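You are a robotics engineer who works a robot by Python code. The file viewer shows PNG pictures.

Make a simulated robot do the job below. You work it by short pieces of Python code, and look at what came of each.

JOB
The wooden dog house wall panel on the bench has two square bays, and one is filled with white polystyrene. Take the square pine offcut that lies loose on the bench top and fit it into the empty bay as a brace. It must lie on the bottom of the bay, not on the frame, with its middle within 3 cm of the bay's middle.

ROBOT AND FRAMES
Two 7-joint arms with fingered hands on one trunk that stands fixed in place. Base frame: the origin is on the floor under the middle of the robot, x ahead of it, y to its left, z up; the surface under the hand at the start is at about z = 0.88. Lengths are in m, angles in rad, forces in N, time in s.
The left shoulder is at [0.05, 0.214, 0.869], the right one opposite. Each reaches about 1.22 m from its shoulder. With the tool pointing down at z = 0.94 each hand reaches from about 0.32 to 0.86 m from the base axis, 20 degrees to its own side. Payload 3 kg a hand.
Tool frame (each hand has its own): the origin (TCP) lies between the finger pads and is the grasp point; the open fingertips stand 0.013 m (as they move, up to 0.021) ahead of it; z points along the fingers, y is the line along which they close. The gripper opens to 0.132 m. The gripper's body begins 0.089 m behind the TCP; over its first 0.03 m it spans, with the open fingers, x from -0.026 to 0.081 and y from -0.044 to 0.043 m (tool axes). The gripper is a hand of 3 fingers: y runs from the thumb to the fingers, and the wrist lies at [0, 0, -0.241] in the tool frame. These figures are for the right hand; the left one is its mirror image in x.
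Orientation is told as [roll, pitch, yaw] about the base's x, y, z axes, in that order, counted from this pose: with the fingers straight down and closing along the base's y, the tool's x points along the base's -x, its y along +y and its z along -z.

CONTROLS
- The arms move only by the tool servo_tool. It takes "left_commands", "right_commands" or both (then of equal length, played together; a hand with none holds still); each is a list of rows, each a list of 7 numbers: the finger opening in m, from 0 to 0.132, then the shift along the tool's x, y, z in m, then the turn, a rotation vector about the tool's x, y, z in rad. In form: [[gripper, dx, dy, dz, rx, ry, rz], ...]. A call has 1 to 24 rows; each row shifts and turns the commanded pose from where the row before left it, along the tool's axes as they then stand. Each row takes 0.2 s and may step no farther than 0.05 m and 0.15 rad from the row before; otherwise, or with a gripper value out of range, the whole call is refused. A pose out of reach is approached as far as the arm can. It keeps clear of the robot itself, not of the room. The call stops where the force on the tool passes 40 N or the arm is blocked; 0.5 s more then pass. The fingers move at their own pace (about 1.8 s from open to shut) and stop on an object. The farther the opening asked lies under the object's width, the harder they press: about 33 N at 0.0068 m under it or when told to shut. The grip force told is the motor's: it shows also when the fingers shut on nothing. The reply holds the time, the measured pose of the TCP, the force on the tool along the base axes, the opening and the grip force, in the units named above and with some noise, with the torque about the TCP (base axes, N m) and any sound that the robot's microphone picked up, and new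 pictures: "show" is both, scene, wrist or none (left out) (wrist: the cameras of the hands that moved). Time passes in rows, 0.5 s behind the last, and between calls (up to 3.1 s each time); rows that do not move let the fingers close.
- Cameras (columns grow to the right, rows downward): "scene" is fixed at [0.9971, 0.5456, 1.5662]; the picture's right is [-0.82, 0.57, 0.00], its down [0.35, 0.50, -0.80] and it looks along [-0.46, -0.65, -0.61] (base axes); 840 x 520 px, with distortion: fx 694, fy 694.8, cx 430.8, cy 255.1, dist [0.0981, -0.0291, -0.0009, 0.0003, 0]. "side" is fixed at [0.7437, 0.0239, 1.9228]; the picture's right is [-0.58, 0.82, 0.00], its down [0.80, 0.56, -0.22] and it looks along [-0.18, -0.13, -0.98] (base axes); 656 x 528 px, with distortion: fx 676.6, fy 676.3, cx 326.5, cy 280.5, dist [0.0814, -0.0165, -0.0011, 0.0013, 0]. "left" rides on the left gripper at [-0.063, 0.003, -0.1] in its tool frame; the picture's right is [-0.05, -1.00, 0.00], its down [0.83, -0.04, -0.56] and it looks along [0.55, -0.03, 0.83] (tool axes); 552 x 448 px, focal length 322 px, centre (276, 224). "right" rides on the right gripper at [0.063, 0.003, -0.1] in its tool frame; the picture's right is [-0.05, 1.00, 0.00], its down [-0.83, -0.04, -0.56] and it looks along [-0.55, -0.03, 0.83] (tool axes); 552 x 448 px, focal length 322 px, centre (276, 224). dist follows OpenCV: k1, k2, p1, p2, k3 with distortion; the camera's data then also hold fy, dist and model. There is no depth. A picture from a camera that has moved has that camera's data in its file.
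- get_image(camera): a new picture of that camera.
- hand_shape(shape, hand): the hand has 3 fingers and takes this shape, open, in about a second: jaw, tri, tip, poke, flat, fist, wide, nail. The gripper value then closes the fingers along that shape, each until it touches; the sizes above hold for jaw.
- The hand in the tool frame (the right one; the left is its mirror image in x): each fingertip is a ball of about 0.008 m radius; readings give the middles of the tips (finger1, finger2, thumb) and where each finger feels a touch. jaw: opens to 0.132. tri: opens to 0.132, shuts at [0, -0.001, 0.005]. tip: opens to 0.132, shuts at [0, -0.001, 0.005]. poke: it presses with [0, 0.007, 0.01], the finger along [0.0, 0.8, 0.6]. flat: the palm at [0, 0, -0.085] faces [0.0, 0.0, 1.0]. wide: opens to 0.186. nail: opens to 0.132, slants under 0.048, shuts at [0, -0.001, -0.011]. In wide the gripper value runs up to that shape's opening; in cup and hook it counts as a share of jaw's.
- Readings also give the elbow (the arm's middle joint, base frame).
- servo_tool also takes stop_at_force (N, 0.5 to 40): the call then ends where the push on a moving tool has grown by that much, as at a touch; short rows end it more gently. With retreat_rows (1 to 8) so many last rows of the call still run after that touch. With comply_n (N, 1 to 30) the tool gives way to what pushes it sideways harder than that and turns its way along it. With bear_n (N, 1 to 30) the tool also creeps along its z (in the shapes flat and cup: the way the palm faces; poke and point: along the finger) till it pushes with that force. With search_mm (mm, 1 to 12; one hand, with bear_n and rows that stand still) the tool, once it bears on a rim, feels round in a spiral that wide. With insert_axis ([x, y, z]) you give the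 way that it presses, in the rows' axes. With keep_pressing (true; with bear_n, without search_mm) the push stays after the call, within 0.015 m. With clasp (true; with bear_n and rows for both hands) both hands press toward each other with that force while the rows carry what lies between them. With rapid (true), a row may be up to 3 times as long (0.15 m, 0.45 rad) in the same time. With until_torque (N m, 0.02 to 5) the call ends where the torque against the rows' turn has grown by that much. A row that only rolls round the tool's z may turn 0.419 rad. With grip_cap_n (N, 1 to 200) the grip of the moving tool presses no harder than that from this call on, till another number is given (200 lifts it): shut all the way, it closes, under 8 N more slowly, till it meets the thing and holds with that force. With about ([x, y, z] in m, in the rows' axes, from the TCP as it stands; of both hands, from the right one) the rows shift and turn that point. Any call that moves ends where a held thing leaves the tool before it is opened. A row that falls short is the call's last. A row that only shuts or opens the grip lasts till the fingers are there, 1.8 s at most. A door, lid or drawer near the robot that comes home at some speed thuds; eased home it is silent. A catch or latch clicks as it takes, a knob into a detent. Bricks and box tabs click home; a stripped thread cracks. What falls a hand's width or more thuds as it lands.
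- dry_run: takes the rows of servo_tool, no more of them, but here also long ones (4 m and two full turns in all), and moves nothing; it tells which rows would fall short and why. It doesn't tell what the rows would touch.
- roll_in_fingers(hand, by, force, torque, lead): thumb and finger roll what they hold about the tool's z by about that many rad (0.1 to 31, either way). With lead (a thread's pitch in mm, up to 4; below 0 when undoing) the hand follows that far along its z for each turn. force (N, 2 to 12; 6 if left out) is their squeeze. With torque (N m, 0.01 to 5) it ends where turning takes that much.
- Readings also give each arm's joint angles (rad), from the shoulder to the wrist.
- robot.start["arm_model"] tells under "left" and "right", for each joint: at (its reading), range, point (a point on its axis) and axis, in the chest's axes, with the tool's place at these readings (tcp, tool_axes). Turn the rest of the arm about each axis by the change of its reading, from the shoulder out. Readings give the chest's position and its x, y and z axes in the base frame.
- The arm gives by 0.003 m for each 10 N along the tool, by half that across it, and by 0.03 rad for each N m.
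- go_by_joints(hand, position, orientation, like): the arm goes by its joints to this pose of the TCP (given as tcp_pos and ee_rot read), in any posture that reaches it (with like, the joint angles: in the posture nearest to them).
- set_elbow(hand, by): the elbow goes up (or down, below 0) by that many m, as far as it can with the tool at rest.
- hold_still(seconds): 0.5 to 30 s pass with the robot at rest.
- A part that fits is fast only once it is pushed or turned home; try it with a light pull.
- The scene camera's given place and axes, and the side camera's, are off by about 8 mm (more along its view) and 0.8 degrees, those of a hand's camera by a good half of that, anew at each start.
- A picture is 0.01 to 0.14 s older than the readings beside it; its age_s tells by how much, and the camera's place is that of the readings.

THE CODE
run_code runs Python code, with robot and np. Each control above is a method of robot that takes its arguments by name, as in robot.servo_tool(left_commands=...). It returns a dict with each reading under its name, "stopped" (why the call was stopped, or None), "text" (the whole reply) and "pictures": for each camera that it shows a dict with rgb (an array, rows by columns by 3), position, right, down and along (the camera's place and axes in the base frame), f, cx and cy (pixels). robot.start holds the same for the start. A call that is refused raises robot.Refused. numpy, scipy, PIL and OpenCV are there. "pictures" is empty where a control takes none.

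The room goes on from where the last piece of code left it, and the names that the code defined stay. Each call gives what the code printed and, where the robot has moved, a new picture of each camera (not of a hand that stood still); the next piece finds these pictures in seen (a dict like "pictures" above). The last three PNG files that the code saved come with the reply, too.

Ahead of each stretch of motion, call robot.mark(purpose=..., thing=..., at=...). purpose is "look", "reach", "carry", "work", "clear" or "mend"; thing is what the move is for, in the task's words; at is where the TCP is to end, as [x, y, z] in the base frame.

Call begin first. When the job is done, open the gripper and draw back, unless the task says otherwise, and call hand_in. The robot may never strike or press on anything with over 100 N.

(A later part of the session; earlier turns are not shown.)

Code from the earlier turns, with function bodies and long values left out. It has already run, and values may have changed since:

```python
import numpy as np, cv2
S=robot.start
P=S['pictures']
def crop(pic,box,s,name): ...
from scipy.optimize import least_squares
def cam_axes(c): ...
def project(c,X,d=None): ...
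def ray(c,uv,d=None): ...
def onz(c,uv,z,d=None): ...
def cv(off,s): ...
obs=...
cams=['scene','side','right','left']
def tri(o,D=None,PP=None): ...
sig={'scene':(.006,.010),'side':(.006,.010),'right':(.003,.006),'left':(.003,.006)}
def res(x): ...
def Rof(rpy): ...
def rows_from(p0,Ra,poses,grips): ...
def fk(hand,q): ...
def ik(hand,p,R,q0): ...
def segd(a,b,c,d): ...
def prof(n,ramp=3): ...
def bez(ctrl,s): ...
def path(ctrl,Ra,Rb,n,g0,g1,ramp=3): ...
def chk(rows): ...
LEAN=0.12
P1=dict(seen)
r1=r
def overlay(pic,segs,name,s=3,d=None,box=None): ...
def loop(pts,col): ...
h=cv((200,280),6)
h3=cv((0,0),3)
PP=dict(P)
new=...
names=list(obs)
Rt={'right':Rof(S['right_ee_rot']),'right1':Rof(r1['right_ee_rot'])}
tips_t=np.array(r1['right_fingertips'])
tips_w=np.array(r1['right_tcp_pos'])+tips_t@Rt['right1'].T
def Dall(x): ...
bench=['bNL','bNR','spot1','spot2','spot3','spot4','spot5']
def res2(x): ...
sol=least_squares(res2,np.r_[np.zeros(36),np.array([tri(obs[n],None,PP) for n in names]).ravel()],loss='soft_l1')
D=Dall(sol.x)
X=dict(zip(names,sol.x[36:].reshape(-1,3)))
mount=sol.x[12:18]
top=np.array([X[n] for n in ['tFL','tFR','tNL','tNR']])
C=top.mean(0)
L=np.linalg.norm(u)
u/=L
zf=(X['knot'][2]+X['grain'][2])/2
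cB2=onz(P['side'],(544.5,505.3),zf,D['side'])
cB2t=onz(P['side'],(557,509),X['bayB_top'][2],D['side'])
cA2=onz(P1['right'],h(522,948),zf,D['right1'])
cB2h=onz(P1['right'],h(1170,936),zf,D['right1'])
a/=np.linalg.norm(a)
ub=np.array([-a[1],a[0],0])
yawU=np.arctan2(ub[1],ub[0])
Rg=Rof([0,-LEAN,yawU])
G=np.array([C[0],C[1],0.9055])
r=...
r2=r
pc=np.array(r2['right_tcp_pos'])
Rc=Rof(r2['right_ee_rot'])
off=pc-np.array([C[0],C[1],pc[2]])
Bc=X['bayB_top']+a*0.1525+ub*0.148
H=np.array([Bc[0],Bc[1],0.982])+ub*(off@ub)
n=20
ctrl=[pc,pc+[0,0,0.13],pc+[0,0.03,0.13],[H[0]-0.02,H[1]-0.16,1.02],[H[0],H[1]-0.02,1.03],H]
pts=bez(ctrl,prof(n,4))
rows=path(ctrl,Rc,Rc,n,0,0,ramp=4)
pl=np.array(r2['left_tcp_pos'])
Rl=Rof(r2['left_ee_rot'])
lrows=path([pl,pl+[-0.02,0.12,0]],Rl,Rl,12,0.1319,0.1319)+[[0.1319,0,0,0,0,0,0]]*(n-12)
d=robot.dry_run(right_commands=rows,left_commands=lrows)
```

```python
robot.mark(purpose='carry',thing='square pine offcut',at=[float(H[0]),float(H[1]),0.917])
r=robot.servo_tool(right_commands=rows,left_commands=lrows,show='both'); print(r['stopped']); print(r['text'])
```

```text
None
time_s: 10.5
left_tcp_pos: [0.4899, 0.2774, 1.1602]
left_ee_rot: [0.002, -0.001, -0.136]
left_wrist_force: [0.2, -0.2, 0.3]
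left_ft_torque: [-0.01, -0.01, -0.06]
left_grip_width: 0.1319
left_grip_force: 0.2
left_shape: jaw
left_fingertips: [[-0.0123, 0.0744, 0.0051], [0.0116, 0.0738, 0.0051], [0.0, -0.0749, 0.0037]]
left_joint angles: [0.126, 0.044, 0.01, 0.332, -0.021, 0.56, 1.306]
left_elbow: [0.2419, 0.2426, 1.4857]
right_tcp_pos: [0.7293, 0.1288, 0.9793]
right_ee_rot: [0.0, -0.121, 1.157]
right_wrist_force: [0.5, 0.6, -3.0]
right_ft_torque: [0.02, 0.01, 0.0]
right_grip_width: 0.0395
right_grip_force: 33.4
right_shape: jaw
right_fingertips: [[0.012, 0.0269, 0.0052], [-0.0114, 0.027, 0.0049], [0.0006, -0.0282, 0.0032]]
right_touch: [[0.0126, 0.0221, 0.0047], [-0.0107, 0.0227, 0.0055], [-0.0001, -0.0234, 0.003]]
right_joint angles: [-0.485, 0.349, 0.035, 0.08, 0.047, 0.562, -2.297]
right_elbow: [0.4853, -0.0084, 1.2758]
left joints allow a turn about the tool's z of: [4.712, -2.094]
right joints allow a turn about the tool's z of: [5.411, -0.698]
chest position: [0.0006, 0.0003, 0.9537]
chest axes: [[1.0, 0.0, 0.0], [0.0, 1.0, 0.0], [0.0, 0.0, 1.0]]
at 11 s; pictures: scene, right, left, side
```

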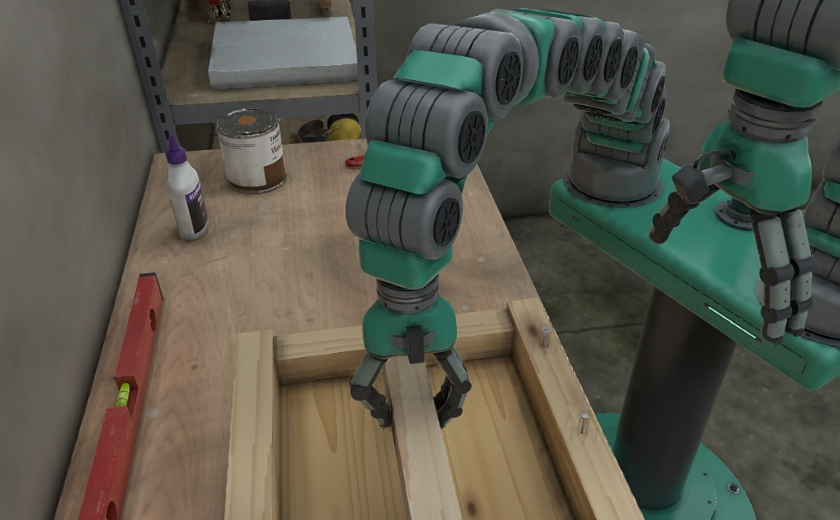

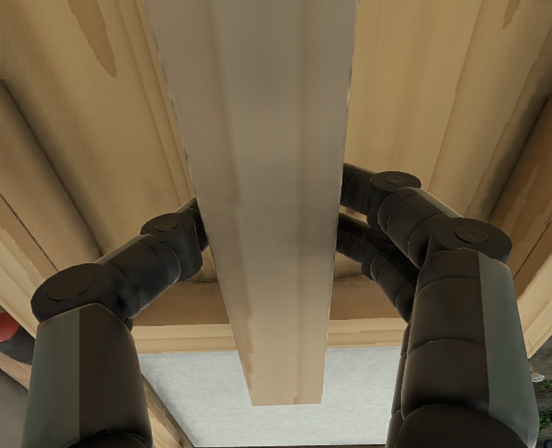

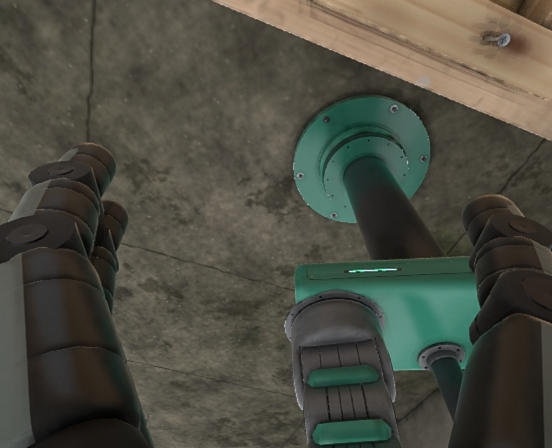

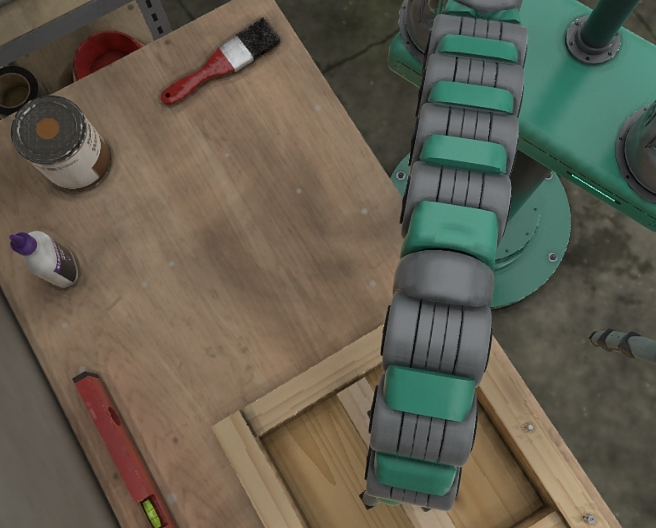

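```python
P3=dict(seen); r3=r
def Dhand(rr):
    R=Rof(rr['right_ee_rot']); return np.r_[R@mount[:3],R@mount[3:]]
crop(P3['right'],(90,230,450,448),4,'a.png')
crop(P3['side'],(300,340,420,440),10,'b.png')
O=X['bayB_top']
def loc(p): return np.array([(p-O)@a,(p-O)@ub,p[2]])
pc=np.array(r3['right_tcp_pos'])
topN=[X[n]+(pc-np.array(r2['right_tcp_pos'])) for n in ['tFL','tFR','tNR','tNL']]
for p in topN: print(loc(p),project(P3['right'],p,Dhand(r3)),project(P3['side'],p,D['side']))
def W(x,y,z): return np.array([*(O+a*x+ub*y)[:2],z])
segs=loop(topN,(255,0,0))
for z in (0.8872,0.932): segs+=loop([W(0,0,z),W(.305,0,z),W(.305,.293,z),W(0,.293,z)],(0,0,255))
overlay(P3['right'],segs,'c.png',3,Dhand(r3))
```

```text
[0.1804 0.0085 0.994 ] [[ -129.0772 -1005.1696]] [[335.2652 393.543 ]]
[0.1366 0.0087 0.994 ] [[  446.0244 -1095.7254]] [[362.8638 376.8793]]
[0.1363 0.2875 0.994 ] [[320.1048 402.2577]] [[479.7763 568.8877]]
[0.181  0.2877 0.9939] [[250.3319 404.4183]] [[450.1676 588.7148]]
at 11 s; pictures: a.png, b.png, c.png
```

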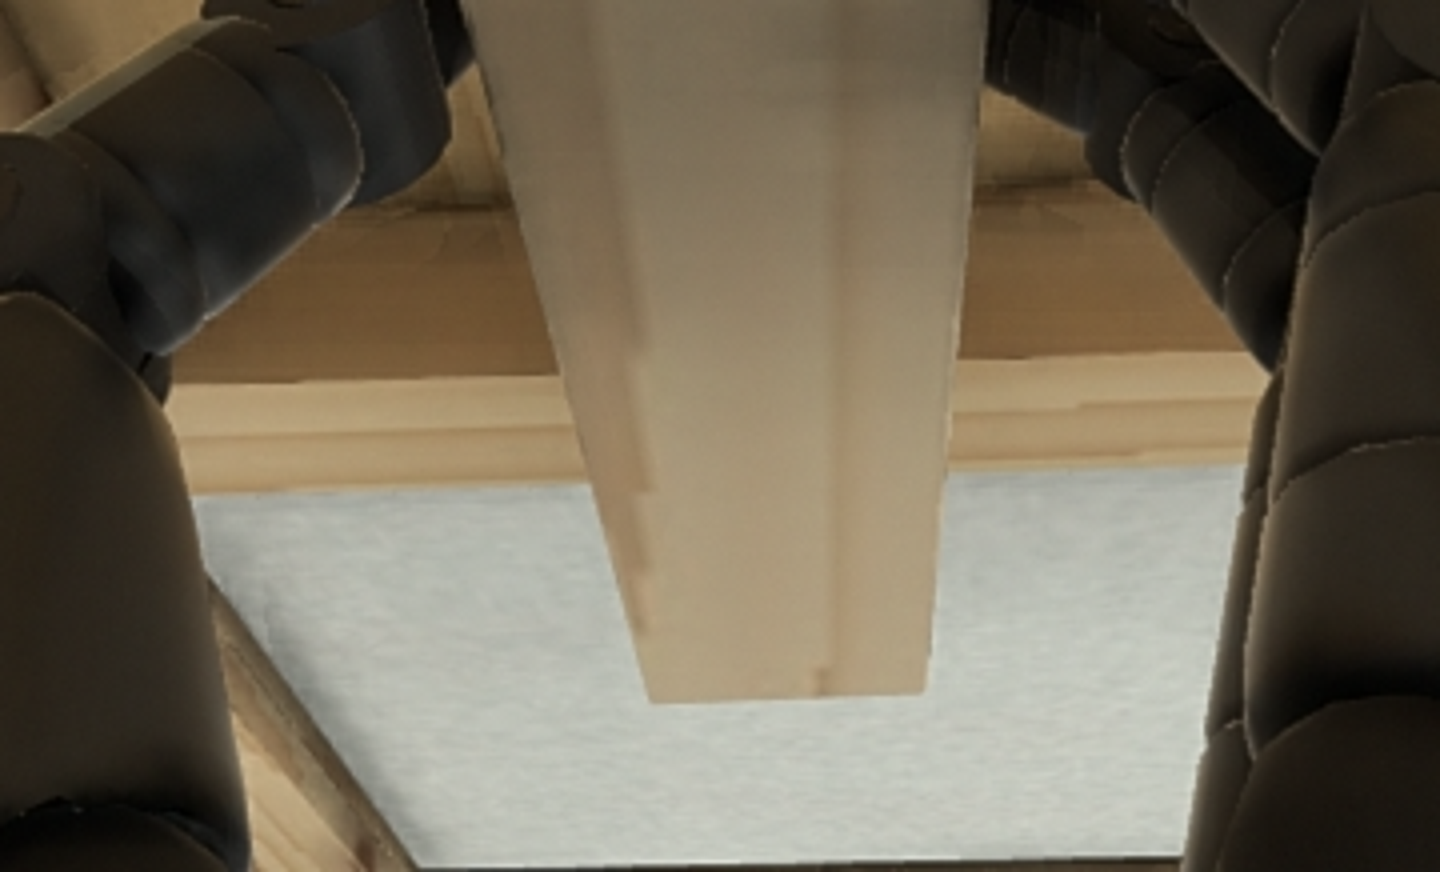

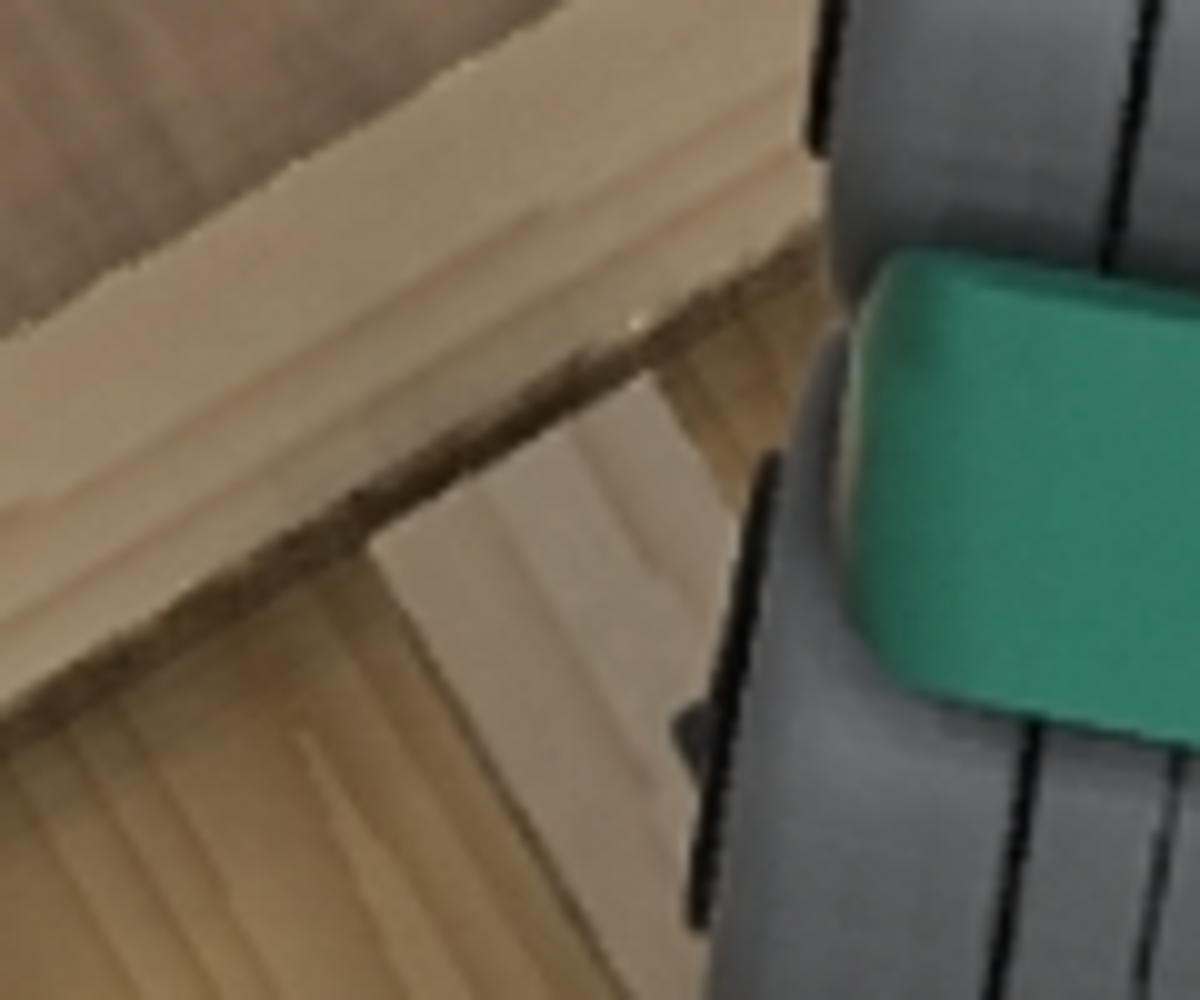

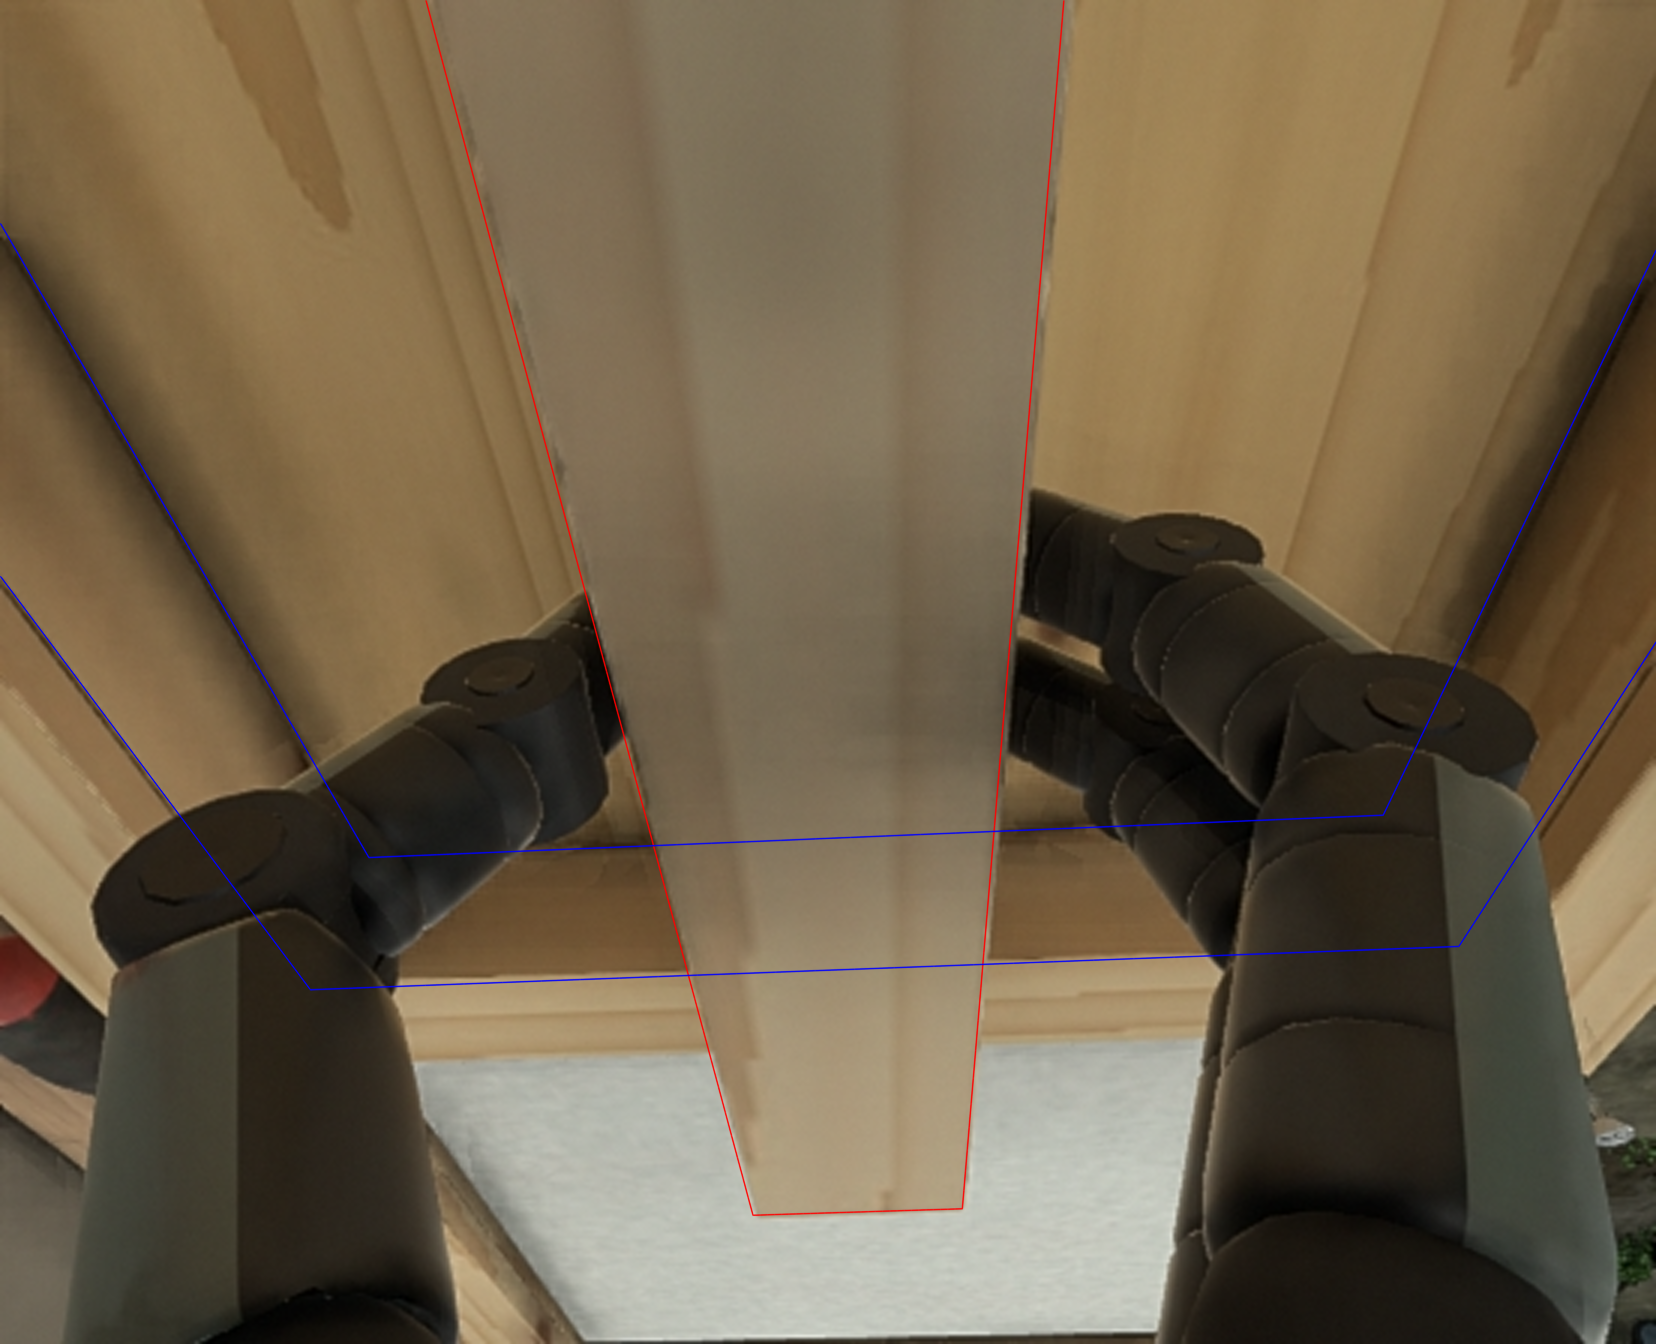

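```python
sb=cv((300,340),10); ha=cv((90,230),4)
print('near end',[loc(onz(P3['side'],sb(*p),0.994,D['side'])) for p in [(368,545),(648,370)]])
print('near stud',[loc(onz(P3['side'],sb(*p),0.932,D['side'])) for p in [(0,708),(300,530),(810,218)]])
Dh=Dhand(r3)
print('far stud top',[loc(onz(P3['right'],ha(*p),0.932,Dh)) for p in [(200,383),(540,375),(980,360),(1240,351)]])
print('far stud top back',[loc(onz(P3['right'],ha(*p),0.932,Dh)) for p in [(220,493),(570,484),(970,473),(1230,464)]])
print('far stud bottom',[loc(onz(P3['right'],ha(*p),0.887,Dh)) for p in [(480,209),(1030,188)]])
print('far end',[loc(onz(P3['right'],ha(*p),0.994,Dh)) for p in [(649,703),(925,693)]])
print('grain',loc(onz(P3['right'],h3(1510,88),0.887,Dh)),loc(X['grain']), loc(onz(P3['right'],h3(345,232),0.887,Dh)),loc(onz(P['side'],cv((200,400),8)(1080,684),0.887,D['side'])))
print(loc(pc))
```

```text
near end [array([0.1795, 0.0098, 0.994 ]), array([0.1347, 0.0092, 0.994 ])]
near stud [array([ 0.2344, -0.0006,  0.932 ]), array([ 0.1845, -0.    ,  0.932 ]), array([ 0.0976, -0.0003,  0.932 ])]
far stud top [array([0.2735, 0.2892, 0.932 ]), array([0.2053, 0.291 , 0.932 ]), array([0.1179, 0.2916, 0.932 ]), array([0.067 , 0.2919, 0.932 ])]
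far stud top back [array([0.2838, 0.3331, 0.932 ]), array([0.2056, 0.3346, 0.932 ]), array([0.1173, 0.3359, 0.932 ]), array([0.0606, 0.336 , 0.932 ])]
far stud bottom [array([0.2246, 0.2935, 0.887 ]), array([0.1   , 0.2942, 0.887 ])]
far end [array([0.1803, 0.289 , 0.994 ]), array([0.1359, 0.2883, 0.994 ])]
grain [0.038 0.104 0.887] [0.0366 0.1029 0.8858] [0.2433 0.1154 0.887 ] [0.2454 0.1151 0.887 ]
[0.1563 0.1465 0.9793]
at 11 s; pictures: none, as the robot has not moved
```

```python
Rc=Rof(r3['right_ee_rot'])
T=pc-a*0.005-ub*0.003
poses=[(np.r_[(pc+(T-pc)*0.6)[:2],0.974],Rc),(np.r_[T[:2],0.968],Rc)]+[(np.r_[T[:2],z],Rc) for z in [0.958,0.948,0.938,0.929,0.922,0.918,0.915,0.913]]
rows=rows_from(pc,Rc,poses,[0.0]*len(poses)); chk(rows)
d=robot.dry_run(right_commands=rows); print(d['text'])
if 'every row is in reach' in d['text']:
    robot.mark(purpose='carry',thing='square pine offcut',at=[float(T[0]),float(T[1]),0.917])
    r=robot.servo_tool(right_commands=rows,stop_at_force=4,show='both'); print(r['stopped']); print('\n'.join(l for l in r['text'].split('\n') if not l.startswith('left'))); print(loc(np.array(r['right_tcp_pos'])))
```

```text
max step 0.01 0.0 10
every row is in reach
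right fingertips at the last pose, as now bent (base frame): [[0.693, 0.13, 0.908], [0.703, 0.151, 0.911], [0.748, 0.118, 0.911]]
stopped in row 10 (right hand): the force on the tool changed by as much as was asked; the commanded pose now lies on the row's line, as far along as the tool got
time_s: 14.1
right_tcp_pos: [0.7236, 0.1295, 0.9167]
right_ee_rot: [0.002, -0.121, 1.157]
right_wrist_force: [-1.4, -1.2, -2.0]
right_ft_torque: [0.04, 0.0, -0.03]
right_grip_width: 0.0395
right_grip_force: 32.8
right_shape: jaw
right_fingertips: [[0.012, 0.0269, 0.0052], [-0.0114, 0.027, 0.0049], [0.0006, -0.0282, 0.0032]]
right_touch: [[0.0122, 0.0223, 0.0051], [-0.0109, 0.0224, 0.0047], [-0.0001, -0.0236, 0.0032]]
right_joint angles: [-0.476, 0.34, 0.03, 0.145, 0.051, 0.483, -2.306]
right_elbow: [0.4913, -0.0079, 1.2617]
right joints allow a turn about the tool's z of: [5.411, -0.698]
chest position: [0.0006, 0.0003, 0.9537]
chest axes: [[1.0, 0.0, 0.0], [0.0, 1.0, 0.0], [0.0, 0.0, 1.0]]
stopped in row 10 (right hand): the force on the tool changed by as much as was asked; the commanded pose now lies on the row's line, as far along as the tool got
[0.1508 0.1448 0.9167]
at 14 s; pictures: scene, right, side
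```

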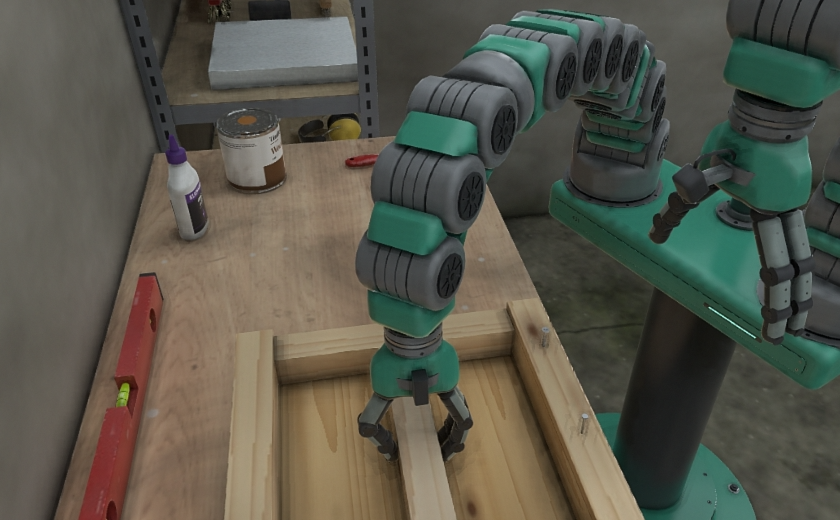

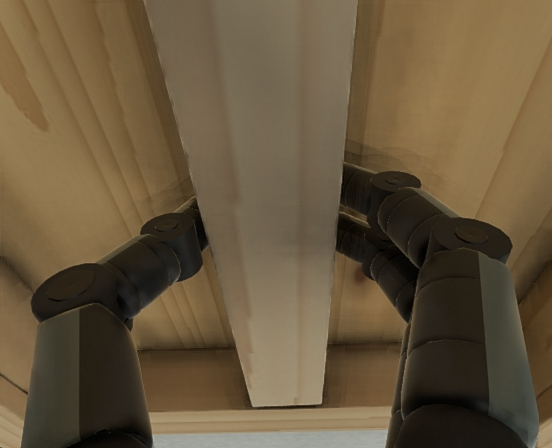

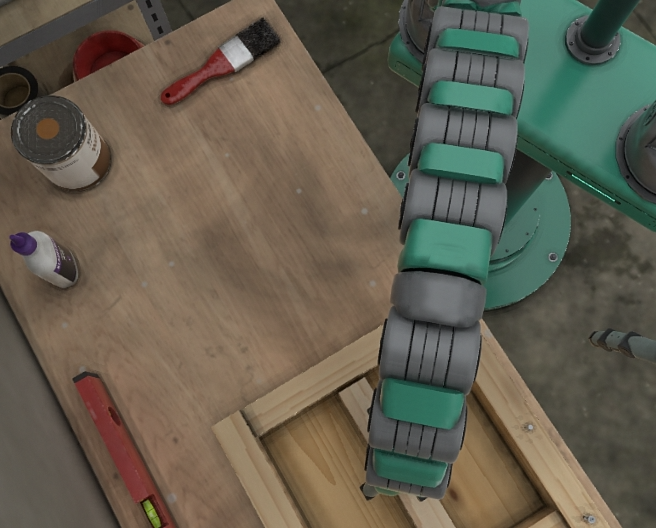

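```python
r4=r; pc=np.array(r4['right_tcp_pos']); Rc=Rof(r4['right_ee_rot'])
E=np.array([0.63,-0.07,1.10])
rows=[[0.08,0,0,0,0,0,0]]+path([pc,pc+[0,0,0.10],pc+[-0.01,-0.03,0.16],E],Rc,Rc,11,0.08,0.1319); chk(rows)
d=robot.dry_run(right_commands=rows); print(d['text'])
if 'every row is in reach' in d['text']:
    robot.mark(purpose='clear',thing='square pine offcut',at=[float(v) for v in E])
    r=robot.servo_tool(right_commands=rows,show='both'); print(r['stopped']); print('\n'.join(l for l in r['text'].split('\n') if not l.startswith('left')))
```

```text
max step 0.0387 0.0 12
every row is in reach
right fingertips at the last pose, as now bent (base frame): [[0.599, -0.069, 1.093], [0.608, -0.047, 1.096], [0.654, -0.081, 1.097]]
None
time_s: 18.0
right_tcp_pos: [0.6277, -0.069, 1.0993]
right_ee_rot: [-0.001, -0.123, 1.156]
right_wrist_force: [0.2, 0.0, 0.0]
right_ft_torque: [0.01, 0.01, 0.0]
right_grip_width: 0.1319
right_grip_force: 0.0
right_shape: jaw
right_fingertips: [[0.0125, 0.0737, 0.006], [-0.012, 0.0725, 0.0061], [-0.0002, -0.075, 0.0041]]
right_joint angles: [-0.312, 0.159, 0.082, 0.253, -0.047, 0.525, -2.498]
right_elbow: [0.3738, -0.1627, 1.4222]
right joints allow a turn about the tool's z of: [5.585, -0.524]
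chest position: [0.0006, 0.0003, 0.9537]
chest axes: [[1.0, 0.0, 0.0], [0.0, 1.0, 0.0], [0.0, 0.0, 1.0]]
at 18 s; pictures: scene, right, side
```

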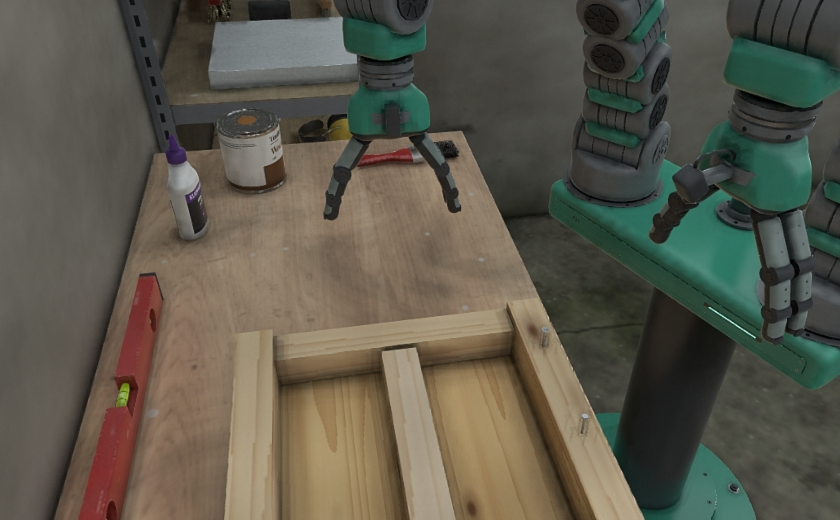

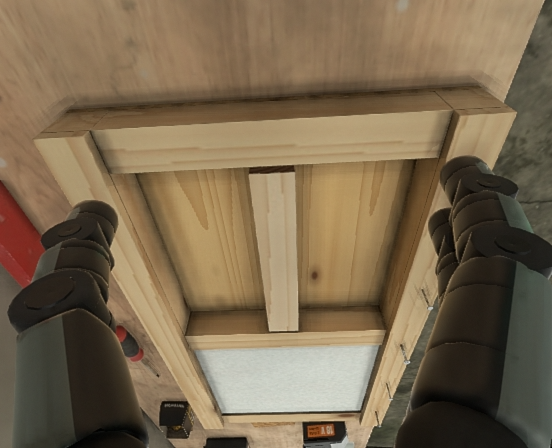

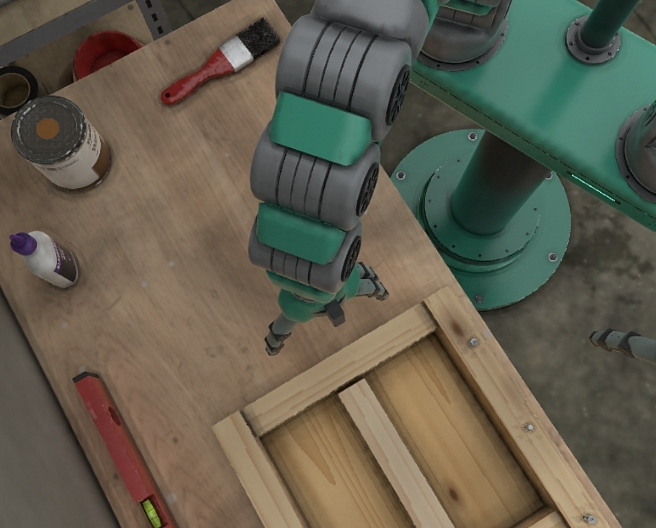

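```python
P5=dict(seen); Dh=Dhand(r)
oc=np.array([loc(onz(P5['right'],p,0.932,Dh)) for p in [(249,173.5),(295,171.5),(298,330),(269,331)]])
bc=np.array([loc(onz(P5['right'],p,0.932,Dh)) for p in [(110,173),(440,158),(386,330),(186,335)]])
print(oc,bc,'offset',oc.mean(0)-bc.mean(0))
print('near corners from two fixed cameras',[loc(tri({'side':s_,'scene':c_},D,P5)) for s_,c_ in [((338,394),(382,351)),((364.5,378),(416,348))]])
segs=loop([W(.1525-.0225,.007,.932),W(.1525+.0225,.007,.932),W(.1525+.0225,.286,.932),W(.1525-.0225,.286,.932)],(255,0,0))+loop([W(0,0,.932),W(.305,0,.932),W(.305,.293,.932),W(0,.293,.932)],(0,0,255))
overlay(P5['right'],segs,'a.png',4,Dh,box=(90,130,460,370))
```

```text
[[0.1737 0.0056 0.932 ]
 [0.1301 0.006  0.932 ]
 [0.1301 0.2847 0.932 ]
 [0.174  0.2846 0.932 ]] [[ 0.3048 -0.0027  0.932 ]
 [-0.0034 -0.0006  0.932 ]
 [-0.0033  0.2935  0.932 ]
 [ 0.302   0.2876  0.932 ]] offset [0.002  0.0008 0.    ]
near corners from two fixed cameras [array([0.1743, 0.0082, 0.9321]), array([0.1301, 0.0082, 0.9298])]
at 18 s; pictures: a.png
```

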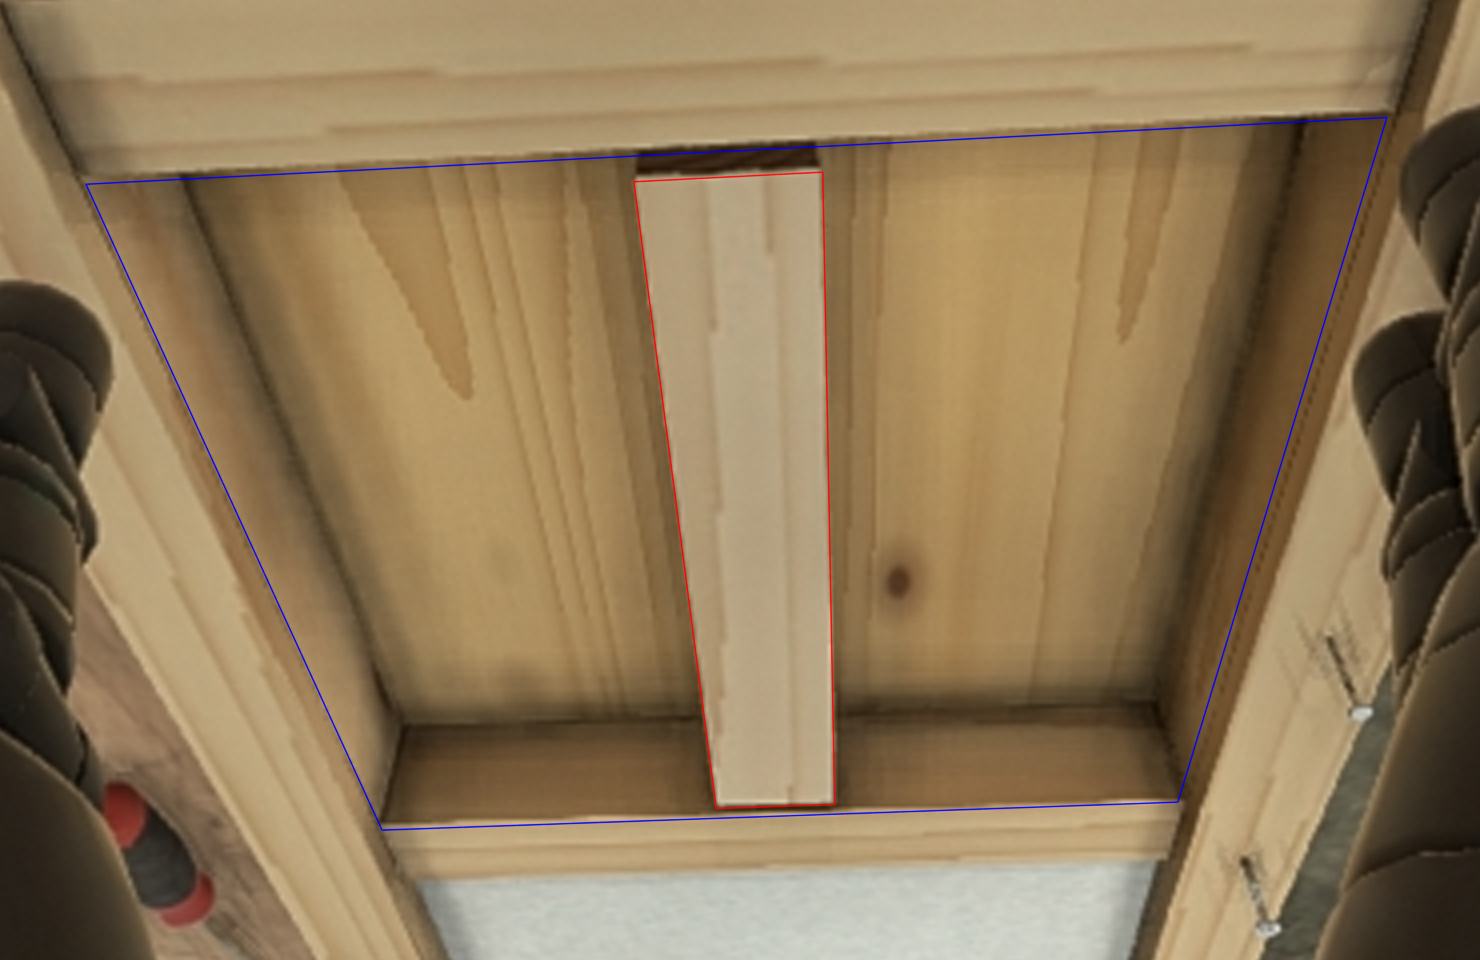

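Request:
hand_in()

```text
Handed in.
```

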